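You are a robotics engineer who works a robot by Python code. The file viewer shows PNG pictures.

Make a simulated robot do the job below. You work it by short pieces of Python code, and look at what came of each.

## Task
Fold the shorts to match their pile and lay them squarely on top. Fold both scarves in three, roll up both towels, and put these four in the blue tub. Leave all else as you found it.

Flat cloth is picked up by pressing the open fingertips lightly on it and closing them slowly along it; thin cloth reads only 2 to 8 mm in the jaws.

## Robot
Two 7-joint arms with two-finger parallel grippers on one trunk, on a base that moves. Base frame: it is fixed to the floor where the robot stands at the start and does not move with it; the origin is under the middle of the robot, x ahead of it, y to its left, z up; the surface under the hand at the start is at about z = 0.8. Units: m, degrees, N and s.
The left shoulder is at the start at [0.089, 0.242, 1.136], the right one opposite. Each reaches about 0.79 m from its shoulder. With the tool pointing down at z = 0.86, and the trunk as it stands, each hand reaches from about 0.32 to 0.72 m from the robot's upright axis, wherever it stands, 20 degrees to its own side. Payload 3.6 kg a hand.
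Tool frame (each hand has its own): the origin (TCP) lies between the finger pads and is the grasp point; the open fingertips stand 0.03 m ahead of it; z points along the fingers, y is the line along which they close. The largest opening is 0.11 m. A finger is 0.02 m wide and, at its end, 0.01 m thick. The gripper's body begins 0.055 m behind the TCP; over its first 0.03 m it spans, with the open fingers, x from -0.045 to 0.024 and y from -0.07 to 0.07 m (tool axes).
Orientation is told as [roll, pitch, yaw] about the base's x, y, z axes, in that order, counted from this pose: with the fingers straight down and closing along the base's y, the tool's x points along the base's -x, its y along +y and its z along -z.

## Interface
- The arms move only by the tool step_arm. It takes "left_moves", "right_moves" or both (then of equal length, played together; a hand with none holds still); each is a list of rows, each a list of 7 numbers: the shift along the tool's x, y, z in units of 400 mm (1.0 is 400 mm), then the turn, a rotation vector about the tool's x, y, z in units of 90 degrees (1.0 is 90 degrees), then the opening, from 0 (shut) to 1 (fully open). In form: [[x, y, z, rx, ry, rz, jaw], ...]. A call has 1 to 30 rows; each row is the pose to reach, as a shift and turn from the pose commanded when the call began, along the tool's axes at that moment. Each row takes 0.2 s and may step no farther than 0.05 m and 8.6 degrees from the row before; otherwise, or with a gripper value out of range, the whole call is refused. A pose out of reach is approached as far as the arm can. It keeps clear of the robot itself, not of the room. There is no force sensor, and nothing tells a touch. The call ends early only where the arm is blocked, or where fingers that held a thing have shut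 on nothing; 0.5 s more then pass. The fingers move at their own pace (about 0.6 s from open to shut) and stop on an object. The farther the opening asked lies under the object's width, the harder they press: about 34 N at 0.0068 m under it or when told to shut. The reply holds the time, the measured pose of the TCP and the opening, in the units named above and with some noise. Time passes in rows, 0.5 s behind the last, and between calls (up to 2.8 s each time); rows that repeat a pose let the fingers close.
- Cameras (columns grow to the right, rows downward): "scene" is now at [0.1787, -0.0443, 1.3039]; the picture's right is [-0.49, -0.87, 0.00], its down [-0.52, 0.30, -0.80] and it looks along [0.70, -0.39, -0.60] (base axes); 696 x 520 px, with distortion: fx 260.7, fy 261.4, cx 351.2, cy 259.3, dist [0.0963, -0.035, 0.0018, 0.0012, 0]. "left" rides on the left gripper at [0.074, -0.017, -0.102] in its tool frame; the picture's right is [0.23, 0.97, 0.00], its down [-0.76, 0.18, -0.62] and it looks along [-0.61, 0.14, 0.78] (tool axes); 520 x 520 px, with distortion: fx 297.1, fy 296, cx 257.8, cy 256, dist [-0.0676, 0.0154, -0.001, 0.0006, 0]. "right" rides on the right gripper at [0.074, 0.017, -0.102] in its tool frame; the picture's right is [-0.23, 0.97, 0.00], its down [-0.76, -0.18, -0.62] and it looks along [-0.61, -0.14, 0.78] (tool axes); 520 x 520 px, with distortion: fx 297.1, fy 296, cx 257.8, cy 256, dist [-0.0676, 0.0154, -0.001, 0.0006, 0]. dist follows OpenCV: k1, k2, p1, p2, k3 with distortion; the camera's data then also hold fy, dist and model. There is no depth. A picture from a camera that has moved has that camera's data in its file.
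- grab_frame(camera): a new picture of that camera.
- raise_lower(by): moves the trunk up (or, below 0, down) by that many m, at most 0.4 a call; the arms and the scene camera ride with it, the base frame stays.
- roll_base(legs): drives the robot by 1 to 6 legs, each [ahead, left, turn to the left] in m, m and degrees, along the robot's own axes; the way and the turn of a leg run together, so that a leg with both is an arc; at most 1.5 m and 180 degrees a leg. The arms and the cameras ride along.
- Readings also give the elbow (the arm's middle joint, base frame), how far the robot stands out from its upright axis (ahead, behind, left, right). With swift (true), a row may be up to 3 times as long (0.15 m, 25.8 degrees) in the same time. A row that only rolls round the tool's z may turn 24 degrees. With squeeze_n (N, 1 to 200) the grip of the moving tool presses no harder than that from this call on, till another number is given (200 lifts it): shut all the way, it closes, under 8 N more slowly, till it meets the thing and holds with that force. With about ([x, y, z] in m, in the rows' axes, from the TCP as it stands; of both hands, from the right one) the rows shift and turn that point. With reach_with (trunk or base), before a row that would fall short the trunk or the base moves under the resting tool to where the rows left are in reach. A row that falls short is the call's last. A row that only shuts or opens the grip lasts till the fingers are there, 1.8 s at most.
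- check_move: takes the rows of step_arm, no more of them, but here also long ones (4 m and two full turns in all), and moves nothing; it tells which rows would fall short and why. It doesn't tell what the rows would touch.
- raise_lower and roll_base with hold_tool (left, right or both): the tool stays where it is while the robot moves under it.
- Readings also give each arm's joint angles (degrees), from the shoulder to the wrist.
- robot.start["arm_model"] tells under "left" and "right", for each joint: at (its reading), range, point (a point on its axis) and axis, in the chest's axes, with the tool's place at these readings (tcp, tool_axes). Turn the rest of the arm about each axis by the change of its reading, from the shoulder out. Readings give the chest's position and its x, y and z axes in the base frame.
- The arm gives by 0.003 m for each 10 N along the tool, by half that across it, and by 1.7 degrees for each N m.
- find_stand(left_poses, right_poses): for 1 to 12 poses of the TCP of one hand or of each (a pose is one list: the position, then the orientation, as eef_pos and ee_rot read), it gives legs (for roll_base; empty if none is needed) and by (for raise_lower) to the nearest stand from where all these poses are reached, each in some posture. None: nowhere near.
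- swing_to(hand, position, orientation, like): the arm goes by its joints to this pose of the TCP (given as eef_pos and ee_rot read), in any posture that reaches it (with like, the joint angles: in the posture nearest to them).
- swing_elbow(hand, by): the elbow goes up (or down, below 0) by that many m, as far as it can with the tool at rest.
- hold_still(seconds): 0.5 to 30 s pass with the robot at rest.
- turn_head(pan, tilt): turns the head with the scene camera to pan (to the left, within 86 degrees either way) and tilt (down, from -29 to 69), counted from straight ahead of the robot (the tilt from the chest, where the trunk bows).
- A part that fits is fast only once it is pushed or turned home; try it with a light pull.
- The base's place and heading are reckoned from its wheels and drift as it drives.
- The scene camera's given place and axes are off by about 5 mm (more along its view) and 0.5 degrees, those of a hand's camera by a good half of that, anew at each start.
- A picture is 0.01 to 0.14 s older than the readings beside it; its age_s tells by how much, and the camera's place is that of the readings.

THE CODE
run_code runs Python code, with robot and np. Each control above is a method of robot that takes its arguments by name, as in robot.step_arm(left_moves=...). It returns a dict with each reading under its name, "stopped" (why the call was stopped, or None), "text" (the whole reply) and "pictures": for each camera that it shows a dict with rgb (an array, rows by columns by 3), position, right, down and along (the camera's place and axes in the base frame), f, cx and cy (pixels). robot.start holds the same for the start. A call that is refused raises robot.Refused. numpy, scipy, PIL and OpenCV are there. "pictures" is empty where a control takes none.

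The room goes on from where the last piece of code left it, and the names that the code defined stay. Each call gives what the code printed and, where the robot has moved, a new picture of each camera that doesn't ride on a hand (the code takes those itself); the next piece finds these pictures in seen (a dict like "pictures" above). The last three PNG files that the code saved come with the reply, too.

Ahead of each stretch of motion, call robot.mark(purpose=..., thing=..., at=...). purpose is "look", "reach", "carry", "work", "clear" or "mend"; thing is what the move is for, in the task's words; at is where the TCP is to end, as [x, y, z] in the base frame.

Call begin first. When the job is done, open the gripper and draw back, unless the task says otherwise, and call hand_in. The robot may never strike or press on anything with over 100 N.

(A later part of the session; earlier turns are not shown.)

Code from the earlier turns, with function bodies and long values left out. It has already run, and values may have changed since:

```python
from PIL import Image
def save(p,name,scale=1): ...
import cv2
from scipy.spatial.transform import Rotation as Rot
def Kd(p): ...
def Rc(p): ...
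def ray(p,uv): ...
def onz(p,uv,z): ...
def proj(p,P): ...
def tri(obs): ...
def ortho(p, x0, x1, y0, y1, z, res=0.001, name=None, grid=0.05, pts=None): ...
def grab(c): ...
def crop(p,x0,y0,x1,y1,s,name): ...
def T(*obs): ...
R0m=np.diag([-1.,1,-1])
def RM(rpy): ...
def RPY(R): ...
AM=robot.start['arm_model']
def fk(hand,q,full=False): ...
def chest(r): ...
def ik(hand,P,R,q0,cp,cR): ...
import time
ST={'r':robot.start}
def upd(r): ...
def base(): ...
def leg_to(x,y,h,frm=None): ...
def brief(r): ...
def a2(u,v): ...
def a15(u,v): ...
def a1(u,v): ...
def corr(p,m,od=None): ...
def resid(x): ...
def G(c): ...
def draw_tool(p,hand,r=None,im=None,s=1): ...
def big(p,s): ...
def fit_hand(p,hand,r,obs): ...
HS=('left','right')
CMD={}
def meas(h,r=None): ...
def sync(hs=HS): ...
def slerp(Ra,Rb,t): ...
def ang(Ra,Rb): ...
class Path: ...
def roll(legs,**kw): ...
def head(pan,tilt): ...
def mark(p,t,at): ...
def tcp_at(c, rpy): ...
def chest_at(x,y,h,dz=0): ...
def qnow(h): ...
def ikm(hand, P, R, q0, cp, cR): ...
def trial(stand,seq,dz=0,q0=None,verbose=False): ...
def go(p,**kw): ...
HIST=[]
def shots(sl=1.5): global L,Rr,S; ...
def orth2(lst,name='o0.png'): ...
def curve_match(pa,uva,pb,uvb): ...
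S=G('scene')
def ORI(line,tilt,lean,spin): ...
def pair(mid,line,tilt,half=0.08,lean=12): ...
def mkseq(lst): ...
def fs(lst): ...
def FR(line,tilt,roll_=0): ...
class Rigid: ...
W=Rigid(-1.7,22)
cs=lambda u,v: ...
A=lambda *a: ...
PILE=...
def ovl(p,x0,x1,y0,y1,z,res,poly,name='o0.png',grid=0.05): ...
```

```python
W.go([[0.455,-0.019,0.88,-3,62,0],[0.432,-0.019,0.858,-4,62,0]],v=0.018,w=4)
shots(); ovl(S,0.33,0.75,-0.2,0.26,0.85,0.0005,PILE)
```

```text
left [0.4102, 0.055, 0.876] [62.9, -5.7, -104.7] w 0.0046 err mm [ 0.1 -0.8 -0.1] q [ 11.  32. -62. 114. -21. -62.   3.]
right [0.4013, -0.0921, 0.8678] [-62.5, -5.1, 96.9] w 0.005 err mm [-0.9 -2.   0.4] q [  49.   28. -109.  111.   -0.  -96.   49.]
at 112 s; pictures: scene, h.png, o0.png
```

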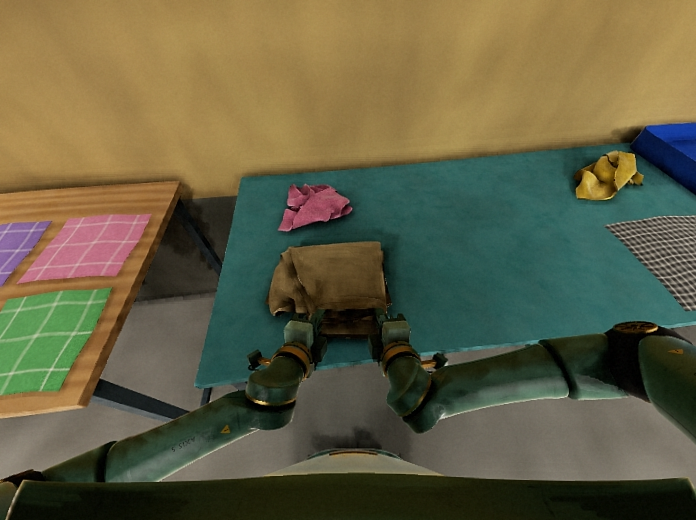

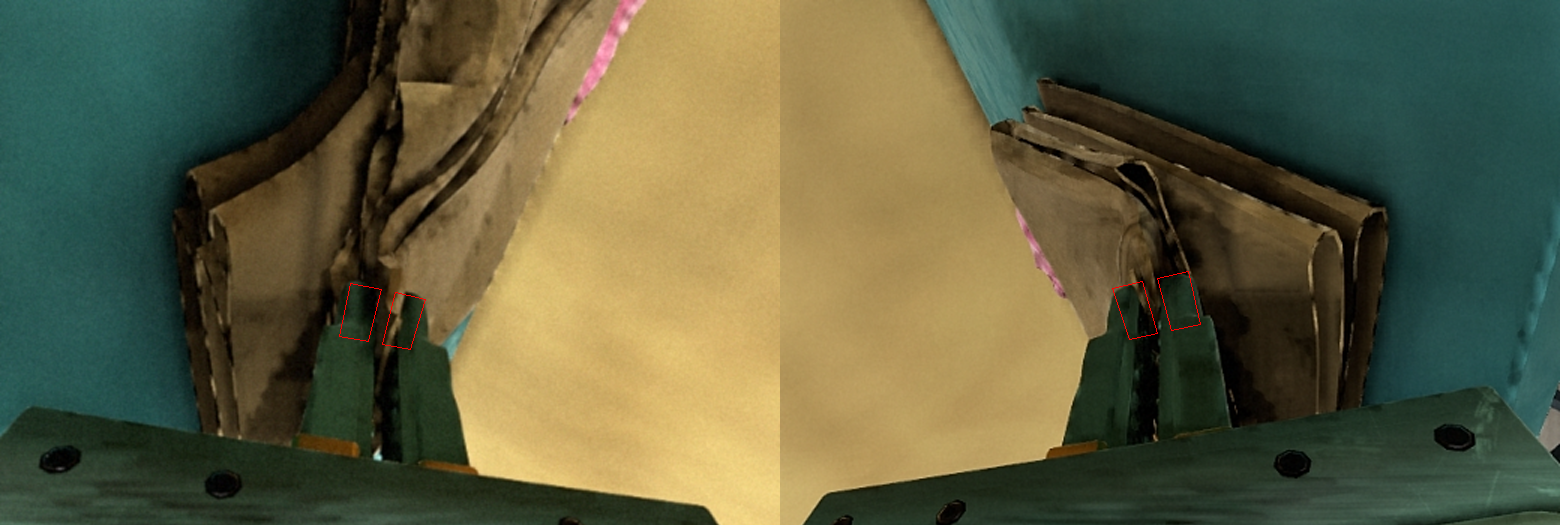

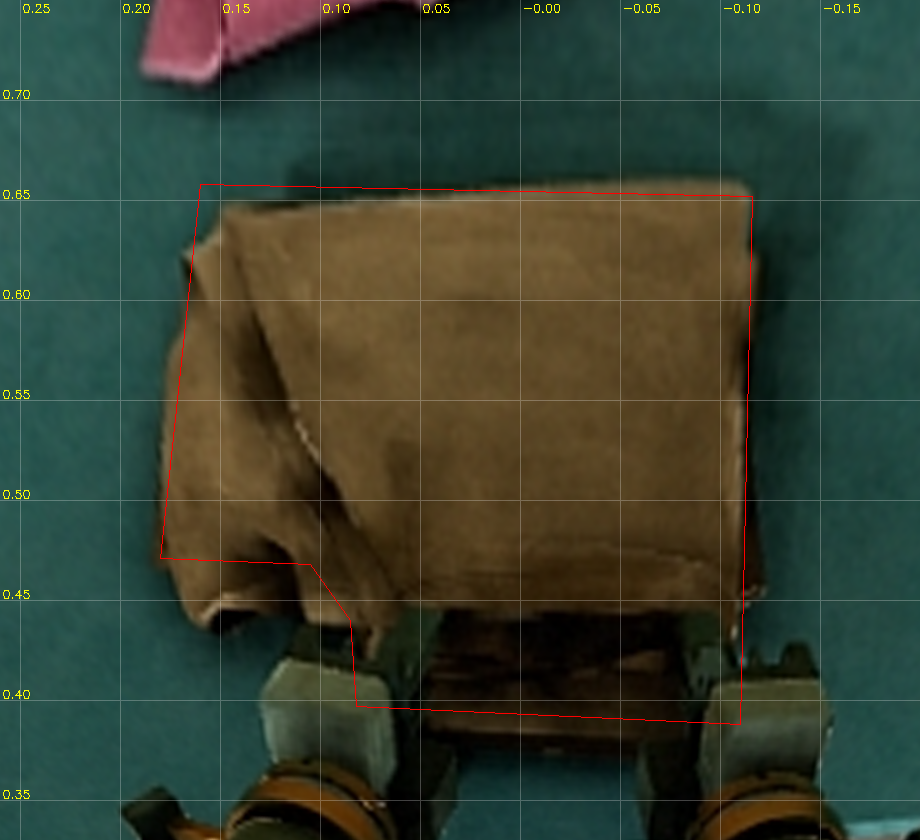

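```python
PL,RL,_=CMD['left']; PR,RR,_=CMD['right']
p=Path().to(l=(PL+[-0.004,0,0.002],None,0.22),r=(PR+[-0.004,0,0.002],None,0.22),n=2)
p.to(l=(PL+[-0.045,0.005,0.012],),r=(PR+[-0.045,-0.005,0.012],),n=3)
RL2=ORI(-2,20,-12,-90); RR2=ORI(-2,20,12,90)
p.to(l=([0.42,0.17,1.0],RL2,0.4),r=([0.42,-0.19,1.0],RR2,0.4),lvia=[[0.35,0.09,0.95]],rvia=[[0.345,-0.12,0.95]])
mark('clear','the shorts',[0.42,-0.19,1.0])
go(p); shots(); ovl(S,0.33,0.75,-0.2,0.26,0.85,0.0005,PILE); crop(S,240,220,420,350,7,'c0.png')
```

```text
left [0.4204, 0.1691, 0.9999] [20.4, -11.4, -96.3] w 0.0435 err mm [ 0.4 -0.9 -0.1] q [  30.   46.  -37.  132.   84. -111.   -0.]
right [0.42, -0.1912, 1.0004] [-20.2, -11.1, 92.3] w 0.0439 err mm [ 0.  -1.2  0.4] q [ 75.  53. -90. 129.  78. -82.  12.]
at 115 s; pictures: scene, h.png, o0.png, c0.png
```

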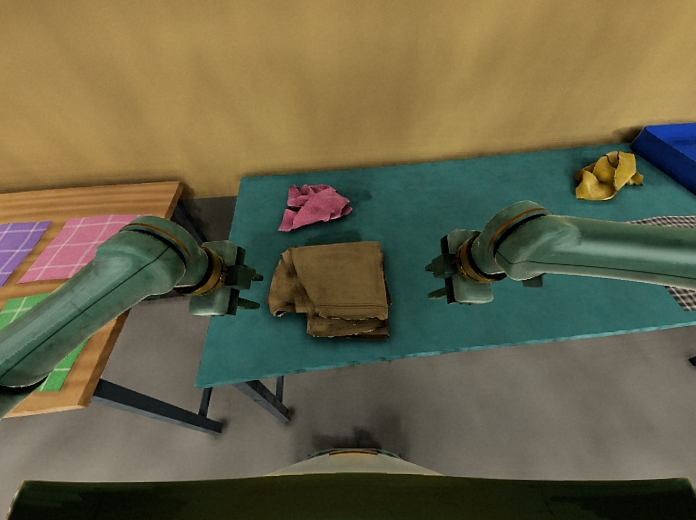

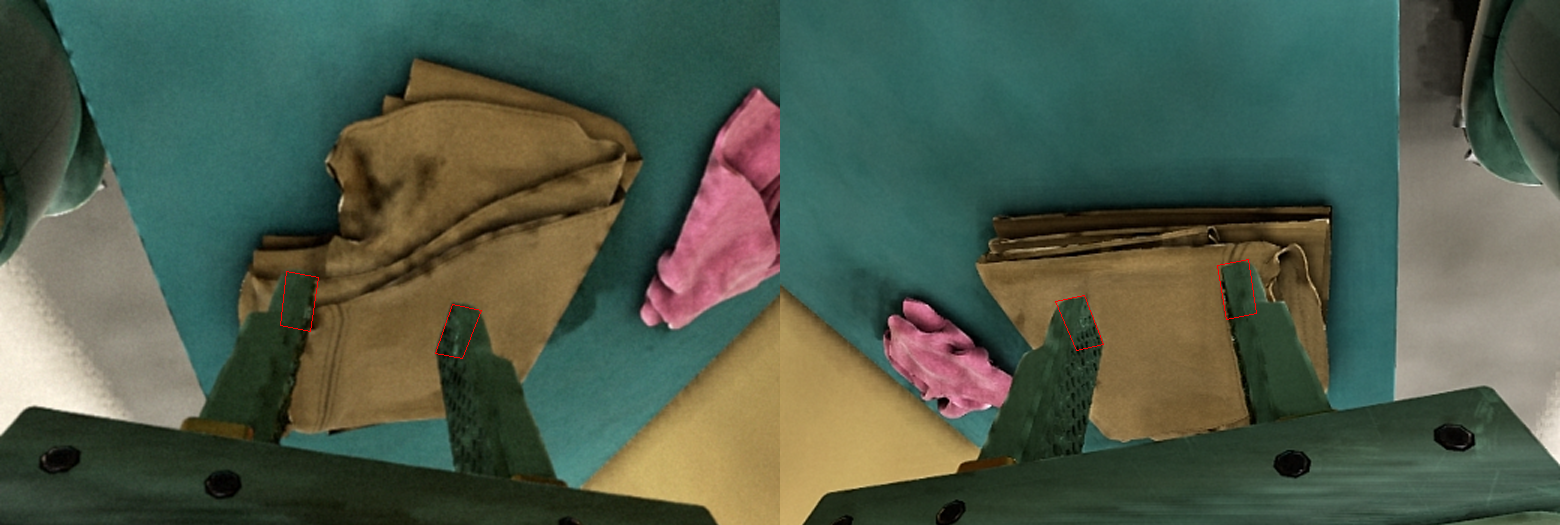

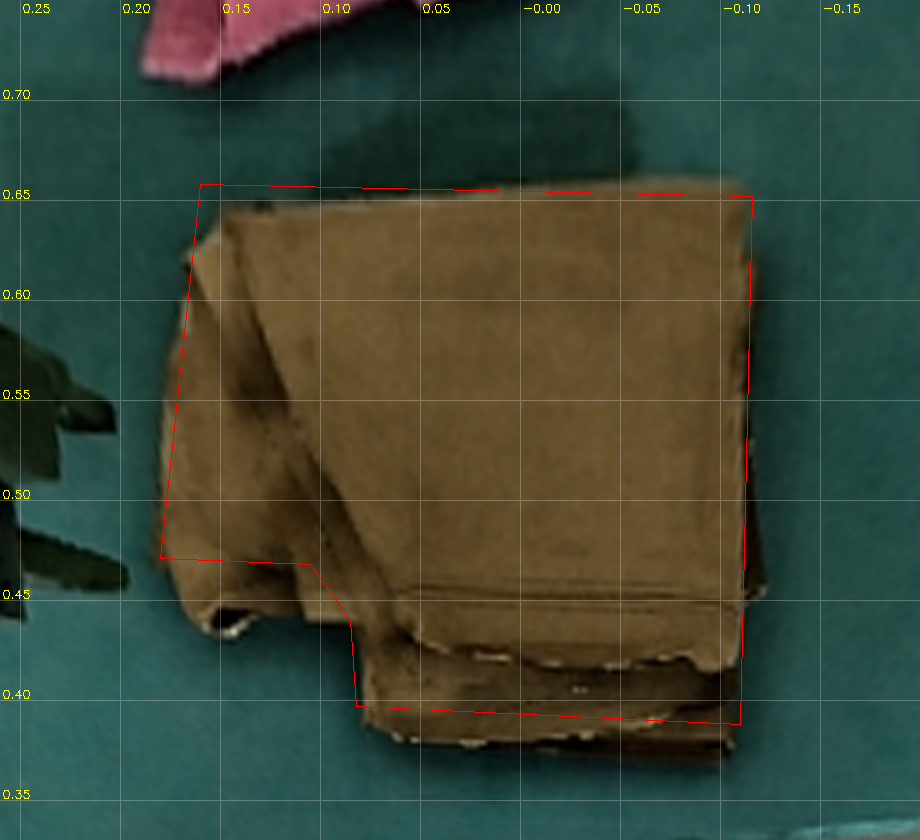

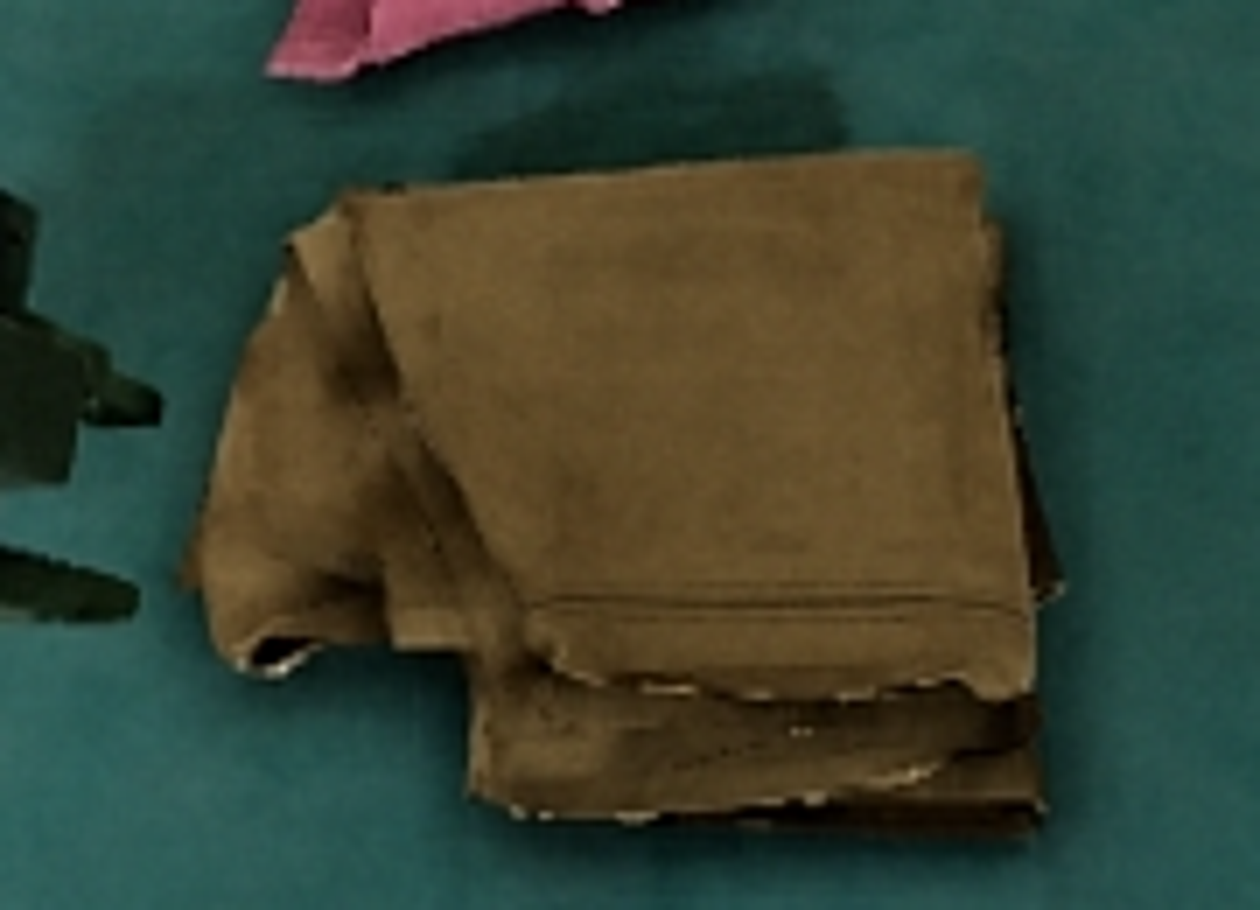

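```python
cs=lambda u,v:np.array((240+u/7-.5,220+v/7-.5))
print('waist top right',tri([(S,cs(1028,693)),(Rr,A(498,250))]))
print('fold top right',tri([(S,cs(978,155)),(Rr,A(196,264))]))
print('pile corner',tri([(S,cs(1040,835)),(Rr,A(551,207))]))
print('hem corner',tri([(S,cs(268,678)),(L,A(326,160))]))
print('hump',tri([(S,cs(385,580)),(L,A(365,232))]))
print('fold left',tri([(S,cs(345,192)),(L,A(622,205))]))
print(curve_match(S,[cs(660,690),cs(800,700),cs(900,690)],Rr,[A(498,250),A(482,290),A(470,380),A(468,420)]))
Image.fromarray(np.hstack([big(L,3)[100:900,400:1300],big(Rr,3)[300:1100,350:1200]])).save('h.png')
```

```text
waist top right (array([ 0.4177, -0.1083,  0.8386]), [array([0.6, 1.7]), array([-4. ,  2.2])])
fold top right (array([ 0.6584, -0.1126,  0.843 ]), [array([-0.3,  1.1]), array([-2.8,  0.7])])
pile corner (array([ 0.3871, -0.1122,  0.7978]), [array([0.4, 0.9]), array([-2. ,  1.2])])
hem corner (array([0.4396, 0.1506, 0.8388]), [array([ 0.4, -1.1]), array([-3.2, -1.6])])
hump (array([0.4659, 0.1126, 0.8512]), [array([ 0. , -0.1]), array([-0.3, -0.1])])
fold left (array([0.631 , 0.1431, 0.8682]), [array([-0.1, -0.4]), array([-1.2, -0.2])])
[[ 0.4493  0.0205  0.7923  0.3626]
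 [ 0.4391 -0.0306  0.8019  0.1708]
 [ 0.4306 -0.0651  0.8252  0.2709]]
at 115 s; pictures: h.png
```

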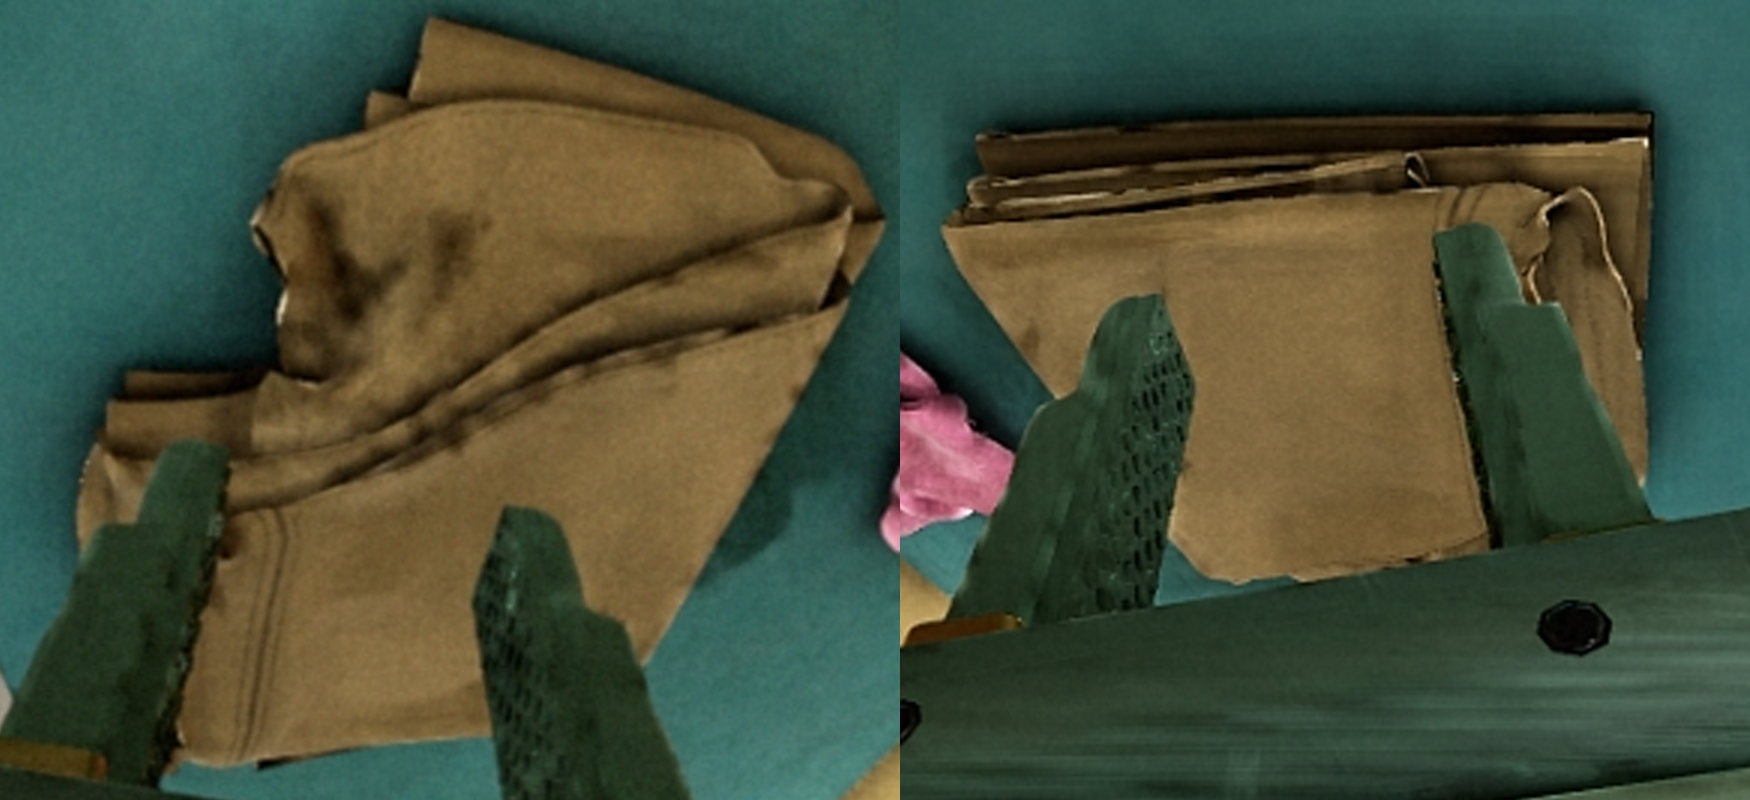

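```python
SHORTS_DONE=HIST[-1]
Sx=HIST[0][0]
ortho(HIST[4][0],0.35,1.35,-1.85,-0.7,0.802,res=0.001,name='o0.png');
def chest_model(x,y,h,z):
    t=(z-1.139)/(1.278-1.139); cx=0.0704+t*(0.029-0.0704); pit=11.2+t*(4.5-11.2)
    Rz=Rot.from_euler('z',h,degrees=True).as_matrix()
    return Rz@np.array([cx,0,0])+[x,y,z],Rz@Rot.from_euler('y',pit,degrees=True).as_matrix()
def trial(stand,seq,q0,verbose=False):
    c1,c2=chest_model(*stand); out=[]
    for h in seq:
        q=np.array(q0[h],float); w=[]
        for c,o_ in seq[h]:
            R=RM(o_) if np.shape(o_)==(3,) else o_
            q,e,m=ikm(h,tcp_at(c,R),R,q,c1,c2); w.append(int(m) if e<0.002 else -int(e*1000))
            if verbose: print(h,np.round(c,3),np.round(q),round(e,4))
        out.append(w)
    return out
q0={'left':[80,20,-70,80,90,-90,-60],'right':[70,20,-60,80,80,-90,70]}
sq=mkseq([pair([0.60,-0.83,0.802],-84,2,0.135),pair([0.613,-0.95,0.92],-84,-10,0.135),pair([0.627,-1.07,0.83],-84,-45,0.135),
          pair([0.64,-1.20,0.802],-84,-2,0.135),pair([0.63,-1.09,0.92],-84,10,0.135),pair([0.615,-0.97,0.83],-84,45,0.135)])
for z in (1.14,1.22):
  for st in [(0.26,-0.95,-15),(0.26,-0.88,-25),(0.25,-0.8,-35),(0.27,-1.0,-5)]:
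    print(z,st,trial((*st,z),sq,q0))
```

```text
1.14 (0.26, -0.95, -15) [[32, 19, -31, -12, 33, 34], [-5, 3, 1, -22, -22, -61]]
1.14 (0.26, -0.88, -25) [[26, 19, -37, -18, 33, 29], [4, 1, 12, 6, -16, -36]]
1.14 (0.25, -0.8, -35) [[26, 19, -60, -40, 32, 29], [13, 5, 26, 24, 6, 1]]
1.14 (0.27, -1.0, -5) [[38, 19, -39, -20, 32, 40], [-18, 5, -37, -62, -27, -73]]
1.22 (0.26, -0.95, -15) [[45, 32, -65, -44, 37, 46], [7, 8, 16, 10, 1, -34]]
1.22 (0.26, -0.88, -25) [[40, 32, -74, -52, 40, 44], [14, 6, 27, 20, 3, -7]]
1.22 (0.25, -0.8, -35) [[40, 31, -97, -75, 34, 44], [21, 11, 45, 38, 13, 17]]
1.22 (0.27, -1.0, -5) [[52, 32, -69, -48, 30, 44], [3, 9, 8, 2, -4, -48]]
at 115 s; pictures: o0.png
```

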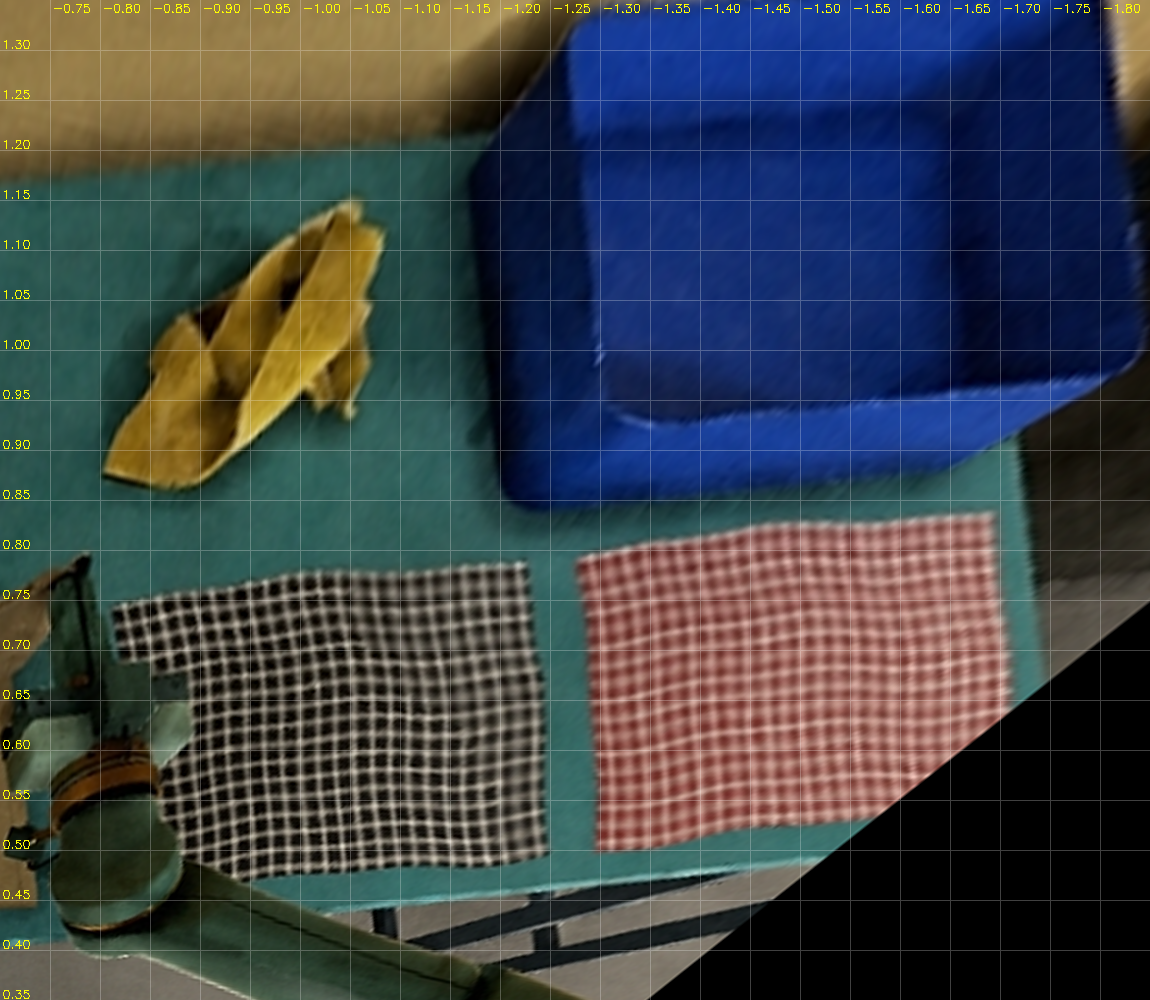

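```python
def OR2(yaw,rl,pit,spin=0):
    return (Rot.from_euler('z',yaw,degrees=True)*Rot.from_euler('x',rl,degrees=True)*Rot.from_euler('y',-pit,degrees=True)*Rot.from_euler('z',spin,degrees=True)).as_matrix()@R0m
TH=6.3
def TB(u,v,z=0.8):  # table frame (u in from the front edge, v leftwards from the left end) -> base frame
    a=np.radians(TH); return np.array([0.301+u*np.cos(a)-v*np.sin(a),0.315+u*np.sin(a)+v*np.cos(a),z])
def BT(P):
    a=np.radians(TH); d=np.array(P[:2])-[0.301,0.315]; return np.array([d[0]*np.cos(a)+d[1]*np.sin(a),-d[0]*np.sin(a)+d[1]*np.cos(a)])
for P in [(0.45,-0.83),(0.745,-0.812),(0.787,-1.225),(0.493,-1.247),(0.5,-1.297),(0.795,-1.277),(0.837,-1.693),(0.85,-1.21),(0.88,-1.66)]: print(BT(P))
def scarfseq(vc,far,pf=18,pn=-8):
    ks=[(0.19,0.802,-2),(0.07,0.92,10),(-0.05,0.83,45),(-0.19,0.802,2),(-0.07,0.92,-10),(0.05,0.83,-45)]
    near='right' if far=='left' else 'left'
    return {far:[(TB(0.30,vc+v,z),OR2(TH,r_,pf)) for v,z,r_ in ks],near:[(TB(0.04,vc+v,z),OR2(TH,r_,pn)) for v,z,r_ in ks]}
q0={'left':[70,20,-70,90,80,-90,70],'right':[70,20,-70,90,80,-90,70]}
vc=-1.37; res=[]
for z in (1.14,1.21,1.28):
  for u in (-0.15,-0.2):
    for dv,hh in [(0,0),(0.06,-12),(0.12,-22),(0.18,-32),(0.0,-15),(0.08,-30)]:
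        st=(*TB(u,vc+dv)[:2],TH+hh,z); o=trial(st,scarfseq(vc,'left'),q0); res.append((min(min(o[0]),min(o[1])),z,u,dv,hh,o))
for r_ in sorted(res,key=lambda a:-a[0])[:8]: print(r_)
```

```text
[ 0.0225 -1.1544]
[ 0.3176 -1.1689]
[ 0.3141 -1.584 ]
[ 0.0194 -1.5736]
[ 0.0209 -1.6241]
[ 0.3163 -1.6366]
[ 0.3124 -2.0547]
[ 0.3783 -1.576 ]
[ 0.3588 -2.0266]
(-19, 1.14, -0.2, 0.18, -32, [[12, 23, -7, 2, 29, 16], [3, 19, 24, 24, 15, -19]])
(-22, 1.21, -0.15, 0.12, -22, [[19, 23, -22, -11, 29, 23], [6, 11, 20, 14, 5, -21]])
(-24, 1.14, -0.15, 0.18, -32, [[4, 22, 1, 5, 23, 8], [4, 8, 19, 15, 5, -24]])
(-26, 1.21, -0.15, 0.18, -32, [[16, 22, -26, -15, 24, 21], [10, 13, 32, 26, 10, -4]])
(-31, 1.14, -0.2, 0.12, -22, [[15, 24, -6, 1, 33, 19], [1, 16, 15, 12, 9, -31]])
(-31, 1.21, -0.2, 0.06, -12, [[32, 40, -31, -22, 35, 37], [1, 20, 19, 14, 12, -27]])
(-33, 1.21, -0.2, 0.12, -22, [[27, 31, -33, -23, 38, 32], [4, 20, 28, 23, 15, -16]])
(-36, 1.21, -0.15, 0.06, -12, [[22, 29, -19, -10, 34, 27], [2, 13, 11, 5, 3, -36]])
at 115 s; pictures: none, as the robot has not moved
```

```python
def foldseq(vc,sg,far,pf=15,pn=-5,tl=40):
    ks=[(0.185*sg,0.802,-2*sg),(0.07*sg,0.915,10*sg),(-0.04*sg,0.825,tl*sg)]
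    near='right' if far=='left' else 'left'
    return {far:[(TB(0.30,vc+v,z),OR2(TH,r_,pf)) for v,z,r_ in ks],near:[(TB(0.035,vc+v,z),OR2(TH,r_,pn)) for v,z,r_ in ks]}
for sg,far in [(1,'left'),(-1,'left')]:
  res=[]
  for z in (1.17,1.24):
    for u in (-0.16,-0.21):
      for dv in (-0.05,0.05,0.15,0.25):
        for hh in (-15,-30):
          st=(*TB(u,vc+dv)[:2],TH+hh,z); o=trial(st,foldseq(vc,sg,far),q0); res.append((min(min(o[0]),min(o[1])),z,u,dv,hh,o))
  print(sg,far)
  for r_ in sorted(res,key=lambda a:-a[0])[:6]: print(r_)
```

```text
1 left
(4, 1.17, -0.16, 0.15, -30, [[11, 23, 10], [4, 10, 16]])
(3, 1.17, -0.21, 0.15, -30, [[20, 26, 8], [3, 20, 25]])
(1, 1.24, -0.16, 0.05, -15, [[29, 33, 3], [1, 18, 17]])
(-11, 1.24, -0.16, 0.15, -30, [[24, 24, -11], [10, 16, 30]])
(-13, 1.24, -0.21, 0.05, -15, [[39, 43, -13], [-10, 24, 25]])
(-17, 1.17, -0.16, 0.05, -15, [[16, 25, 9], [-17, 13, 3]])
-1 left
(-5, 1.17, -0.21, 0.15, -30, [[4, 36, 24], [23, 15, -5]])
(-9, 1.17, -0.16, 0.15, -30, [[9, 25, 16], [14, 5, -9]])
(-13, 1.24, -0.16, 0.15, -30, [[-13, 33, 30], [26, 12, 1]])
(-16, 1.24, -0.21, 0.05, -15, [[-16, 39, 44], [20, 18, -15]])
(-19, 1.24, -0.16, 0.05, -15, [[1, 40, 34], [12, 9, -19]])
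(-29, 1.24, -0.21, 0.15, -30, [[-29, 43, 38], [36, 22, 1]])
at 115 s; pictures: none, as the robot has not moved
```

```python
_ax={h:np.array([np.array(a)/np.linalg.norm(a) for a in AM[h]['axis']]) for h in HS}; _pt={h:np.array(AM[h]['point']) for h in HS}
_at={h:np.array(AM[h]['at']) for h in HS}; _rg={h:np.array(AM[h]['range']) for h in HS}
def _rot(a,t):
    K=np.array([[0,-a[2],a[1]],[a[2],0,-a[0]],[-a[1],a[0],0]]); return np.eye(3)+np.sin(t)*K+(1-np.cos(t))*K@K
def fkj(h,q):
    R=np.eye(3);t=np.zeros(3);ps=[];as_=[]
    for i in range(7):
        p=_pt[h][i]; ps.append(R@p+t); as_.append(R@_ax[h][i]); Ri=_rot(_ax[h][i],np.radians(q[i]-_at[h][i])); t=R@(p-Ri@p)+t; R=R@Ri
    P=R@np.array(AM[h]['tcp'])+t; ps=np.array(ps); as_=np.array(as_)
    return P,R@np.array(AM[h]['tool_axes']).T,np.r_[np.cross(as_,P-ps).T,0.3*as_.T],ps
def ikm(h,P,R,q0,cp,cR,it=60):
    Pc=cR.T@(np.array(P)-cp); Rc_=cR.T@R; rg=_rg[h]; q=np.clip(np.array(q0,float),rg[:,0]+1,rg[:,1]-1)
    for k in range(it):
        p,r,J,_=fkj(h,q); e=np.r_[Pc-p,0.3*Rot.from_matrix(Rc_@r.T).as_rotvec()]
        g=np.radians(np.maximum(0,28-(q-rg[:,0]))-np.maximum(0,28-(rg[:,1]-q)))*(0.4 if k<it-10 else 0)
        if np.linalg.norm(e)<3e-4 and np.abs(g).max()<1e-3: break
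        Jp=J.T@np.linalg.inv(J@J.T+4e-4*np.eye(6)); dq=Jp@e+(np.eye(7)-Jp@J)@g
        dq=np.degrees(dq); dq*=min(1,20/np.abs(dq).max()); q=np.clip(q+dq,rg[:,0]+1,rg[:,1]-1)
    p,r,J,_=fkj(h,q); e=np.r_[Pc-p,0.3*Rot.from_matrix(Rc_@r.T).as_rotvec()]
    return q,np.linalg.norm(e),np.minimum(q-rg[:,0],rg[:,1]-q).min()
t0=time.time()
for sg,far in [(1,'left'),(-1,'left')]:
  res=[]
  for z in (1.07,1.14,1.21):
    for u in (-0.18,-0.24,-0.3):
      for dv in (-0.1,0.0,0.1,0.2,0.3):
        for hh in (-10,-25,-40):
          st=(*TB(u,vc+dv)[:2],TH+hh,z); o=trial(st,foldseq(vc,sg,far,pf=20,pn=-5,tl=35),q0); res.append((min(min(o[0]),min(o[1])),z,u,dv,hh,o))
  print(sg,far,time.time()-t0)
  for r_ in sorted(res,key=lambda a:-a[0])[:8]: print(r_)
```

```text
1 left 8.719847440719604
(8, 1.21, -0.18, 0.2, -40, [[17, 18, 16], [8, 21, 33]])
(3, 1.14, -0.18, 0.2, -40, [[4, 20, 22], [3, 16, 26]])
(1, 1.21, -0.18, 0.1, -25, [[19, 23, 16], [1, 18, 19]])
(-2, 1.21, -0.24, 0.2, -40, [[26, 25, -2], [3, 24, 39]])
(-7, 1.14, -0.24, 0.2, -40, [[14, 24, 24], [-7, 23, 37]])
(-12, 1.07, -0.18, 0.2, -25, [[8, 27, -12], [7, 2, 2]])
(-19, 1.07, -0.24, 0.3, -40, [[18, 27, -19], [13, 20, 21]])
(-31, 1.21, -0.24, 0.1, -25, [[30, 30, 13], [-31, 22, 31]])
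-1 left 17.35691213607788
(1, 1.21, -0.18, 0.2, -40, [[1, 24, 22], [38, 20, 4]])
(-2, 1.14, -0.18, 0.2, -40, [[17, 17, 10], [27, 14, -2]])
(-10, 1.14, -0.24, 0.2, -40, [[15, 28, 19], [40, 28, -10]])
(-22, 1.07, -0.18, 0.2, -40, [[22, 20, -7], [18, 13, -22]])
(-23, 1.21, -0.18, 0.1, -25, [[9, 31, 24], [18, 12, -23]])
(-25, 1.07, -0.24, 0.2, -40, [[23, 24, 10], [31, 20, -25]])
(-25, 1.21, -0.24, 0.2, -40, [[-25, 39, 32], [50, 34, 2]])
(-31, 1.21, -0.24, 0.1, -25, [[-31, 45, 35], [29, 24, -25]])
at 115 s; pictures: none, as the robot has not moved
```

```python
def both(vc,pf,pn,tl):
    a=foldseq(vc,1,'left',pf,pn,tl); b=foldseq(vc,-1,'left',pf,pn,tl); return {h:a[h]+b[h] for h in a}
res=[]
for z in (1.16,1.21,1.26):
  for u in (-0.15,-0.19):
    for dv in (0.15,0.2,0.25,0.3):
      for hh in (-35,-45,-55):
        for pf,pn in [(20,-5),(20,12),(10,10)]:
          st=(*TB(u,vc+dv)[:2],TH+hh,z); o=trial(st,both(vc,pf,pn,35),q0); res.append((min(min(o[0]),min(o[1])),z,u,dv,hh,pf,pn,o))
for r_ in sorted(res,key=lambda a:-a[0])[:10]: print(r_)
b=sorted(res,key=lambda a:-a[0])[0]
trial((*TB(b[2],vc+b[3])[:2],TH+b[4],b[1]),both(vc,b[5],b[6],35),q0,verbose=True)
```

```text
(8, 1.21, -0.15, 0.25, -55, 10, 10, [[11, 17, 27, 25, 23, 17], [15, 18, 38, 39, 20, 8]])
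(8, 1.21, -0.19, 0.25, -55, 20, 12, [[13, 13, 30, 24, 18, 19], [11, 25, 34, 37, 27, 8]])
(8, 1.26, -0.19, 0.2, -55, 20, 12, [[19, 13, 31, 31, 22, 24], [8, 22, 34, 38, 27, 11]])
(7, 1.21, -0.15, 0.25, -55, 20, 12, [[8, 7, 27, 24, 10, 14], [16, 16, 38, 40, 19, 9]])
(7, 1.21, -0.19, 0.25, -55, 10, 10, [[17, 21, 31, 18, 30, 22], [10, 25, 34, 36, 27, 7]])
(7, 1.26, -0.19, 0.2, -55, 10, 10, [[23, 23, 32, 30, 33, 28], [7, 21, 33, 37, 27, 9]])
(6, 1.16, -0.15, 0.25, -45, 20, -5, [[6, 15, 18, 9, 15, 12], [11, 14, 27, 27, 15, 7]])
(6, 1.26, -0.15, 0.2, -55, 10, 10, [[17, 16, 31, 32, 23, 22], [12, 23, 37, 40, 24, 6]])
(5, 1.16, -0.15, 0.25, -45, 10, 10, [[10, 23, 18, 5, 24, 15], [13, 6, 26, 28, 7, 7]])
(5, 1.16, -0.15, 0.3, -55, 20, -5, [[5, 12, 24, 15, 14, 11], [13, 23, 27, 27, 27, 10]])
left [ 0.729 -0.83   0.802] [ 42.  75. -73. 132.  70. -90. 145.] 0.0002
left [ 0.742 -0.944  0.915] [ 105.   49. -114.  118.  115. -102.  155.] 0.0002
left [ 0.754 -1.054  0.825] [  87.    7. -118.   50.  136. -120.  136.] 0.0
left [ 0.77  -1.198  0.802] [  83.    2. -104.   37.  107.  -85.  119.] 0.0001
left [ 0.757 -1.083  0.915] [ 104.   39. -112.  104.   98.  -80.  148.] 0.0001
left [ 0.745 -0.974  0.825] [ 43.  69. -73. 127.  38. -59. 149.] 0.0002
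right [ 0.466 -0.859  0.802] [  36.   -7.  -95.  110.   73. -136.  102.] 0.0001
right [ 0.478 -0.973  0.915] [  54.    7.  -73.  126.  106. -136.   99.] 0.0001
right [ 0.491 -1.083  0.825] [  34.   15.  -43.   99.  109. -123.   46.] 0.0
right [ 0.506 -1.227  0.802] [  38.   16.  -41.   97.   79. -122.   32.] 0.0
right [ 0.494 -1.112  0.915] [  66.   18.  -76.  123.  102. -136.   88.] 0.0001
right [ 0.482 -1.003  0.825] [  74.  -14. -119.  110.   99. -142.  130.] 0.0003
at 115 s; pictures: none, as the robot has not moved
```

```python
def fs(seq):
    f=lambda c,R:[*map(float,tcp_at(c,R)),*map(float,RPY(R if np.shape(R)==(3,3) else RM(R)))]
    r=robot.find_stand(**{h+'_poses':[f(*a) for a in seq[h]] for h in seq})
    if r['legs'] is None: return None
    b=base().copy()
    for a,l,t in r['legs']:
        th=np.radians(b[2]); b+=[a*np.cos(th)-l*np.sin(th),a*np.sin(th)+l*np.cos(th),t]
    return np.round(np.r_[BT(b),b[2]-TH,ST['r']['chest position'][2]+r['by']],3)
for sg in (1,-1):
  for far in HS:
    for pf,pn,tl in [(15,-5,35),(15,-15,35),(10,0,25)]:
        print(sg,far,pf,pn,tl,fs(foldseq(vc,sg,far,pf,pn,tl)))
```

```text
1 left 15 -5 35 None
1 left 15 -15 35 [ -0.294  -1.21  -23.      0.978]
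1 left 10 0 25 None
1 right 15 -5 35 None
1 right 15 -15 35 None
1 right 10 0 25 None
-1 left 15 -5 35 [ -0.199  -1.072 -68.      1.178]
-1 left 15 -15 35 None
-1 left 10 0 25 None
-1 right 15 -5 35 None
-1 right 15 -15 35 None
-1 right 10 0 25 None
at 115 s; pictures: scene
```

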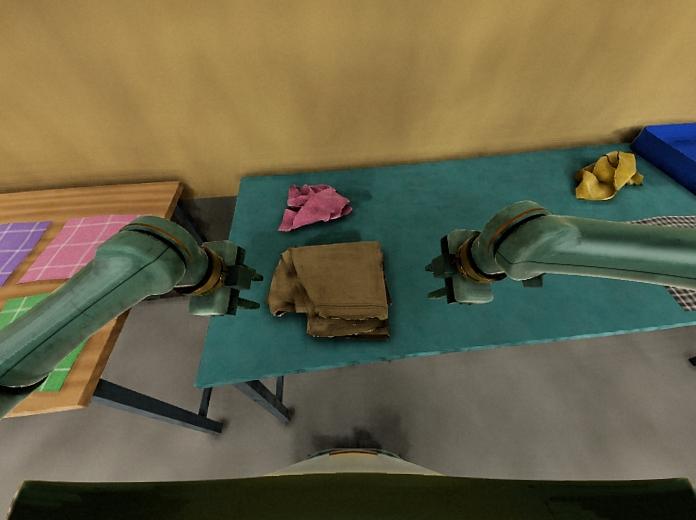

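```python
def foldseq(vc,sg,far,pf=15,pn=-5,tl=40,ins=0.015):
    ks=[(0.17*sg,0.802,-2*sg),(0.07*sg,0.90,10*sg),(-0.03*sg,0.825,tl*sg)]
    near='right' if far=='left' else 'left'
    return {far:[(TB(0.316-ins,vc+v,z),OR2(TH,r_,pf)) for v,z,r_ in ks],near:[(TB(0.02+ins,vc+v,z),OR2(TH,r_,pn)) for v,z,r_ in ks]}
v0=-0.45
for ins in (0.015,0.04):
  for pf,pn,tl in [(15,-5,35),(15,-15,35),(5,-10,35),(5,0,35)]:
    out=[]
    for sg in (1,-1):
        s_=fs(foldseq(v0,sg,'left',pf,pn,tl,ins)); out.append(None if s_ is None else s_-[0,v0,0,0])
    a=foldseq(v0,1,'left',pf,pn,tl,ins); b=foldseq(v0,-1,'left',pf,pn,tl,ins)
    s_=fs({h:a[h]+b[h] for h in a}); out.append(None if s_ is None else s_-[0,v0,0,0])
    print(ins,pf,pn,tl,out)
```

```text
0.015 15 -5 35 [array([ -0.317,   0.152, -23.   ,   0.978]), None, None]
0.015 15 -15 35 [array([ -0.317,   0.152, -23.   ,   0.978]), array([-0.274, -0.081,  7.   ,  1.078]), None]
0.015 5 -10 35 [None, None, None]
0.015 5 0 35 [None, None, None]
0.04 15 -5 35 [array([ -0.317,   0.152, -23.   ,   0.978]), array([ -0.307,   0.226, -38.   ,   0.978]), None]
0.04 15 -15 35 [array([-0.253,  0.067, -8.   ,  1.078]), array([ -0.232,   0.216, -38.   ,   1.078]), None]
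0.04 5 -10 35 [None, None, None]
0.04 5 0 35 [None, None, None]
at 115 s; pictures: scene
```

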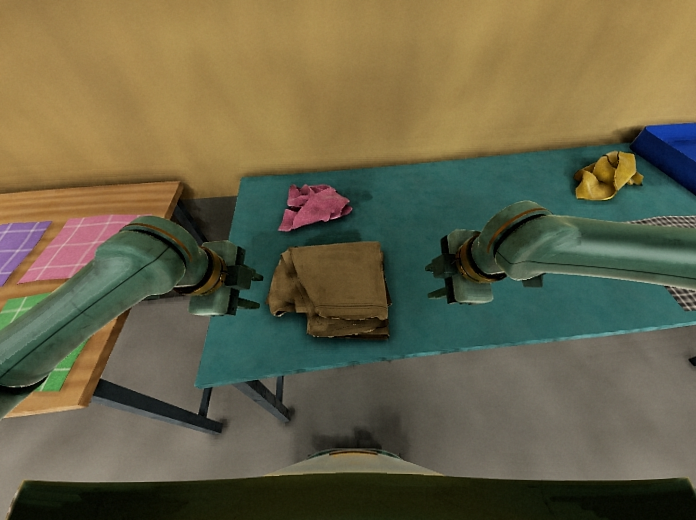

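```python
def emu(items):
    # items: list of (stand(x,y,h), {hand:(contact,R)}) ; checks them as if the robot stood there
    b=base(); rows={h:[] for h in items[0][1]}
    for st,d in items:
        Rz=Rot.from_euler('z',b[2]-st[2],degrees=True).as_matrix()
        for h,(c,R) in d.items():
            P=Rz@(tcp_at(c,R)-[st[0],st[1],0])+[b[0],b[1],0]; R2=Rz@R; P0,R0_,_=CMD[h]
            rows[h].append([*map(float,R0_.T@(P-P0)/0.4),*map(float,Rot.from_matrix(R0_.T@R2).as_rotvec()/(np.pi/2)),0.4])
    return robot.check_move(**{h+'_moves':rows[h] for h in rows})['text']
def sc(vc,v,z,rl,pf,pn,ins): return {'left':(TB(0.316-ins,vc+v,z),OR2(TH,rl,pf)),'right':(TB(0.02+ins,vc+v,z),OR2(TH,rl,pn))}
def scarf_items(vc,u,dv,hh,sh,pf=15,pn=-8,tl=35,ins=0.025):
    s1=(*TB(u,vc+dv)[:2],TH+hh); s2=(*TB(u,vc+dv-sh)[:2],TH+hh); f=lambda v,z,rl:sc(vc,v,z,rl,pf,pn,ins)
    return [(s1,f(0.19,0.9,0)),(s1,f(0.17,0.802,0)),(s1,f(0.07+sh/2,0.86,10)),(s2,f(-0.03,0.825,tl)),(s2,f(-0.1,0.9,10)),(s2,f(-0.17,0.802,0)),(s2,f(-0.07-sh/2,0.86,-10)),(s1,f(0.03,0.825,-tl))]
for u,dv,hh,sh in [(-0.24,0.28,-25,0.14),(-0.2,0.28,-25,0.14),(-0.2,0.25,-30,0.12),(-0.22,0.22,-20,0.12),(-0.2,0.22,-25,0.1)]:
    print(u,dv,hh,sh,emu(scarf_items(vc,u,dv,hh,sh)))
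```

```text
-0.24 0.28 -25 0.14 left hand would fall short: row 4, 5, 6, 7 (row 4: the arm is stretched; short by 0.027 m and 12.0 degrees; another posture of the arm reaches the last pose; with reach_with the robot looks for a place from which the rows are in reach)
-0.2 0.28 -25 0.14 left hand would fall short: row 4, 5, 6 (row 4: joint 2 at its end (1 is at the shoulder); short by 0.017 m and 6.0 degrees; another posture of the arm reaches the last pose; with reach_with the robot looks for a place from which the rows are in reach)
-0.2 0.25 -30 0.12 left hand would fall short: row 4, 6 (row 4: the arm is stretched; short by 0.004 m and 2.0 degrees; another posture of the arm reaches the last pose; with reach_with the robot looks for a place from which the rows are in reach)
right hand would fall short: row 1 (row 1: the arm would meet the robot's body; short by 0.043 m and 10.0 degrees; another posture of the arm reaches the last pose; with reach_with the robot looks for a place from which the rows are in reach)
-0.22 0.22 -20 0.12 left hand would fall short: row 4, 5, 6 (row 4: joint 2 at its end (1 is at the shoulder); short by 0.017 m and 6.0 degrees; another posture of the arm reaches the last pose; with reach_with the robot looks for a place from which the rows are in reach)
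-0.2 0.22 -25 0.1 left hand would fall short: row 4, 5, 6 (row 4: joint 2 at its end (1 is at the shoulder); short by 0.01 m and 3.0 degrees; another posture of the arm reaches the last pose; with reach_with the robot looks for a place from which the rows are in reach)
right hand would fall short: row 1, 2 (row 1: the arm would meet the robot's body; short by 0.064 m and 15.0 degrees; another posture of the arm reaches the last pose; with reach_with the robot looks for a place from which the rows are in reach)
at 115 s; pictures: scene
```

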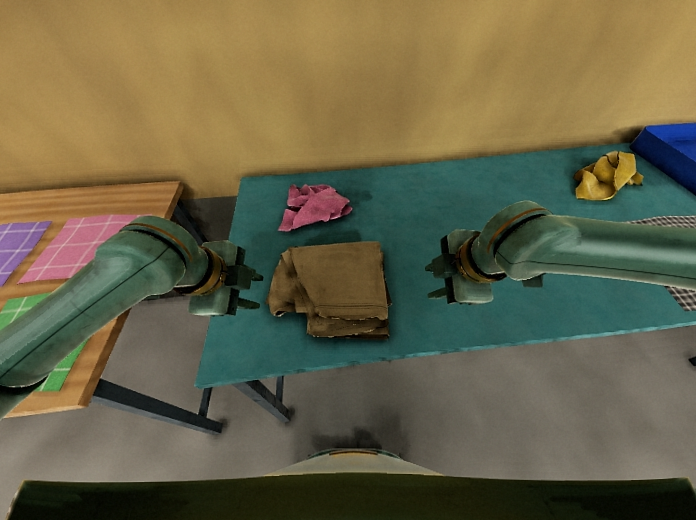

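```python
st=TB(-0.24,vc+0.28)
mark('reach','the black checked scarf',TB(0.29,vc+0.18,0.88))
roll([leg_to(st[0],st[1],TH-25)])
r=upd(robot.raise_lower(by=-0.11)); sync(); brief(r)
head(0,50)
shots()
for u,dv,hh,sh in [(-0.24,0.28,-25,0.14),(-0.24,0.28,-25,0.1),(-0.24,0.28,-25,0.18)]:
    print(u,dv,hh,sh,emu(scarf_items(vc,u,dv,hh,sh)))
```

```text
base [0.1867, -0.7948, -19.5] None
t 121.4 stopped None base [0.1866, -0.7946, -19.5] chest [0.2372, -0.8118, 1.169]
  left [0.6172, -0.7388, 0.8908] [20.7, -11.3, -114.1] w 0.0435 q [46.7, 58.3, -55.4, 138.2, 79.0, -97.1, 6.4]
  right [0.5069, -1.0818, 0.8915] [-20.2, -11.1, 74.4] w 0.0439 q [69.0, 54.8, -79.3, 135.4, 77.7, -91.2, 15.3]
-0.24 0.28 -25 0.14 left hand would fall short: row 6 (row 6: joint 2 at its end (1 is at the shoulder); short by 0.011 m and 1.0 degrees; another posture of the arm reaches the last pose; with reach_with the robot looks for a place from which the rows are in reach)
-0.24 0.28 -25 0.1 left hand would fall short: row 4, 5, 6 (row 4: joint 2 at its end (1 is at the shoulder); short by 0.017 m and 6.0 degrees; another posture of the arm reaches the last pose; with reach_with the robot looks for a place from which the rows are in reach)
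-0.24 0.28 -25 0.18 every row is in reach
at 122 s; pictures: scene, h.png
```

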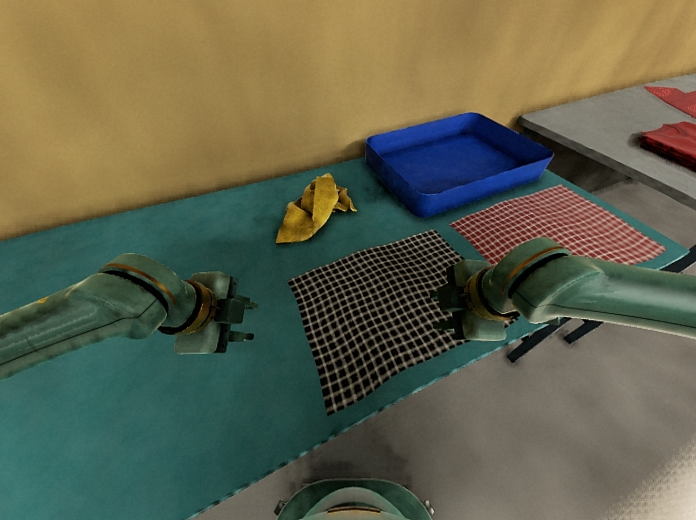

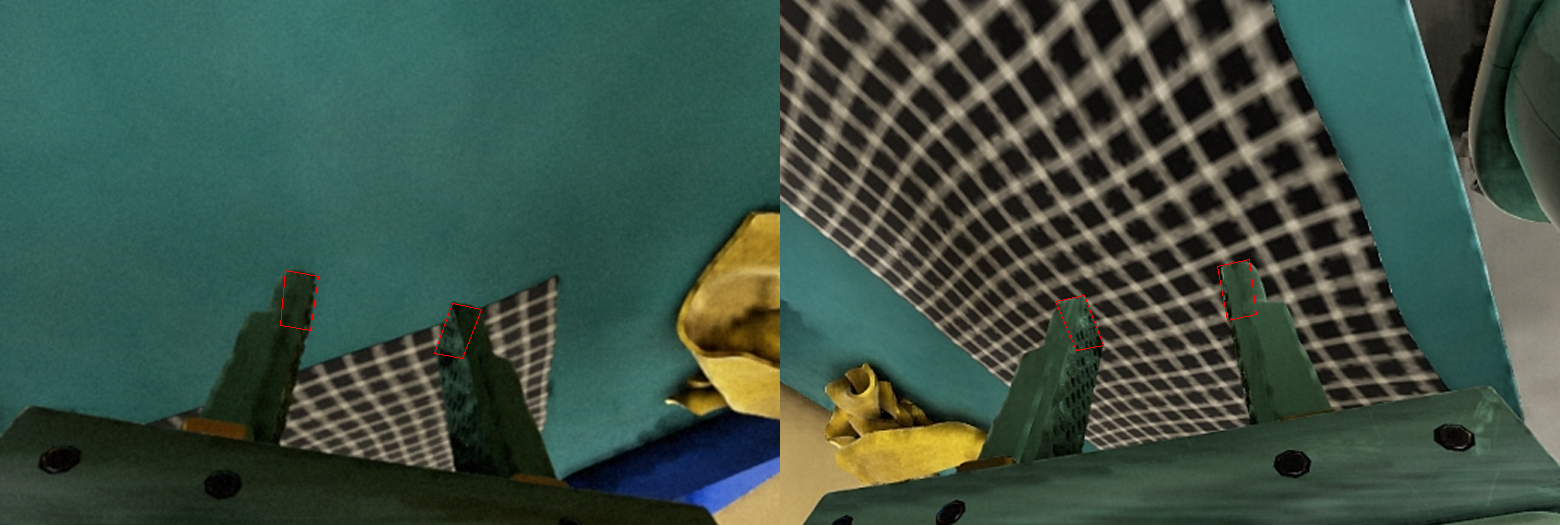

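```python
def toT(p):
    q=dict(p); Rz=Rot.from_euler('z',-TH,degrees=True).as_matrix()
    q['position']=Rz@(np.array(p['position'])-[0.301,0.315,0])
    for k in ('right','down','along'): q[k]=Rz@np.array(p[k])
    return q
ortho(toT(S),-0.05,0.8,-2.2,-0.95,0.802,res=0.0009,name='o0.png');
print(onz(toT(S),[a1(288.5,280),a1(328,416),a1(435,229)],0.802), onz(toT(L),[a15(557,276)],0.802))
```

```text
[[ 0.3073 -1.1826  0.802 ]
 [ 0.0118 -1.1622  0.802 ]
 [ 0.2958 -1.6006  0.802 ]] [[ 0.3116 -1.1833  0.802 ]]
at 122 s; pictures: o0.png
```

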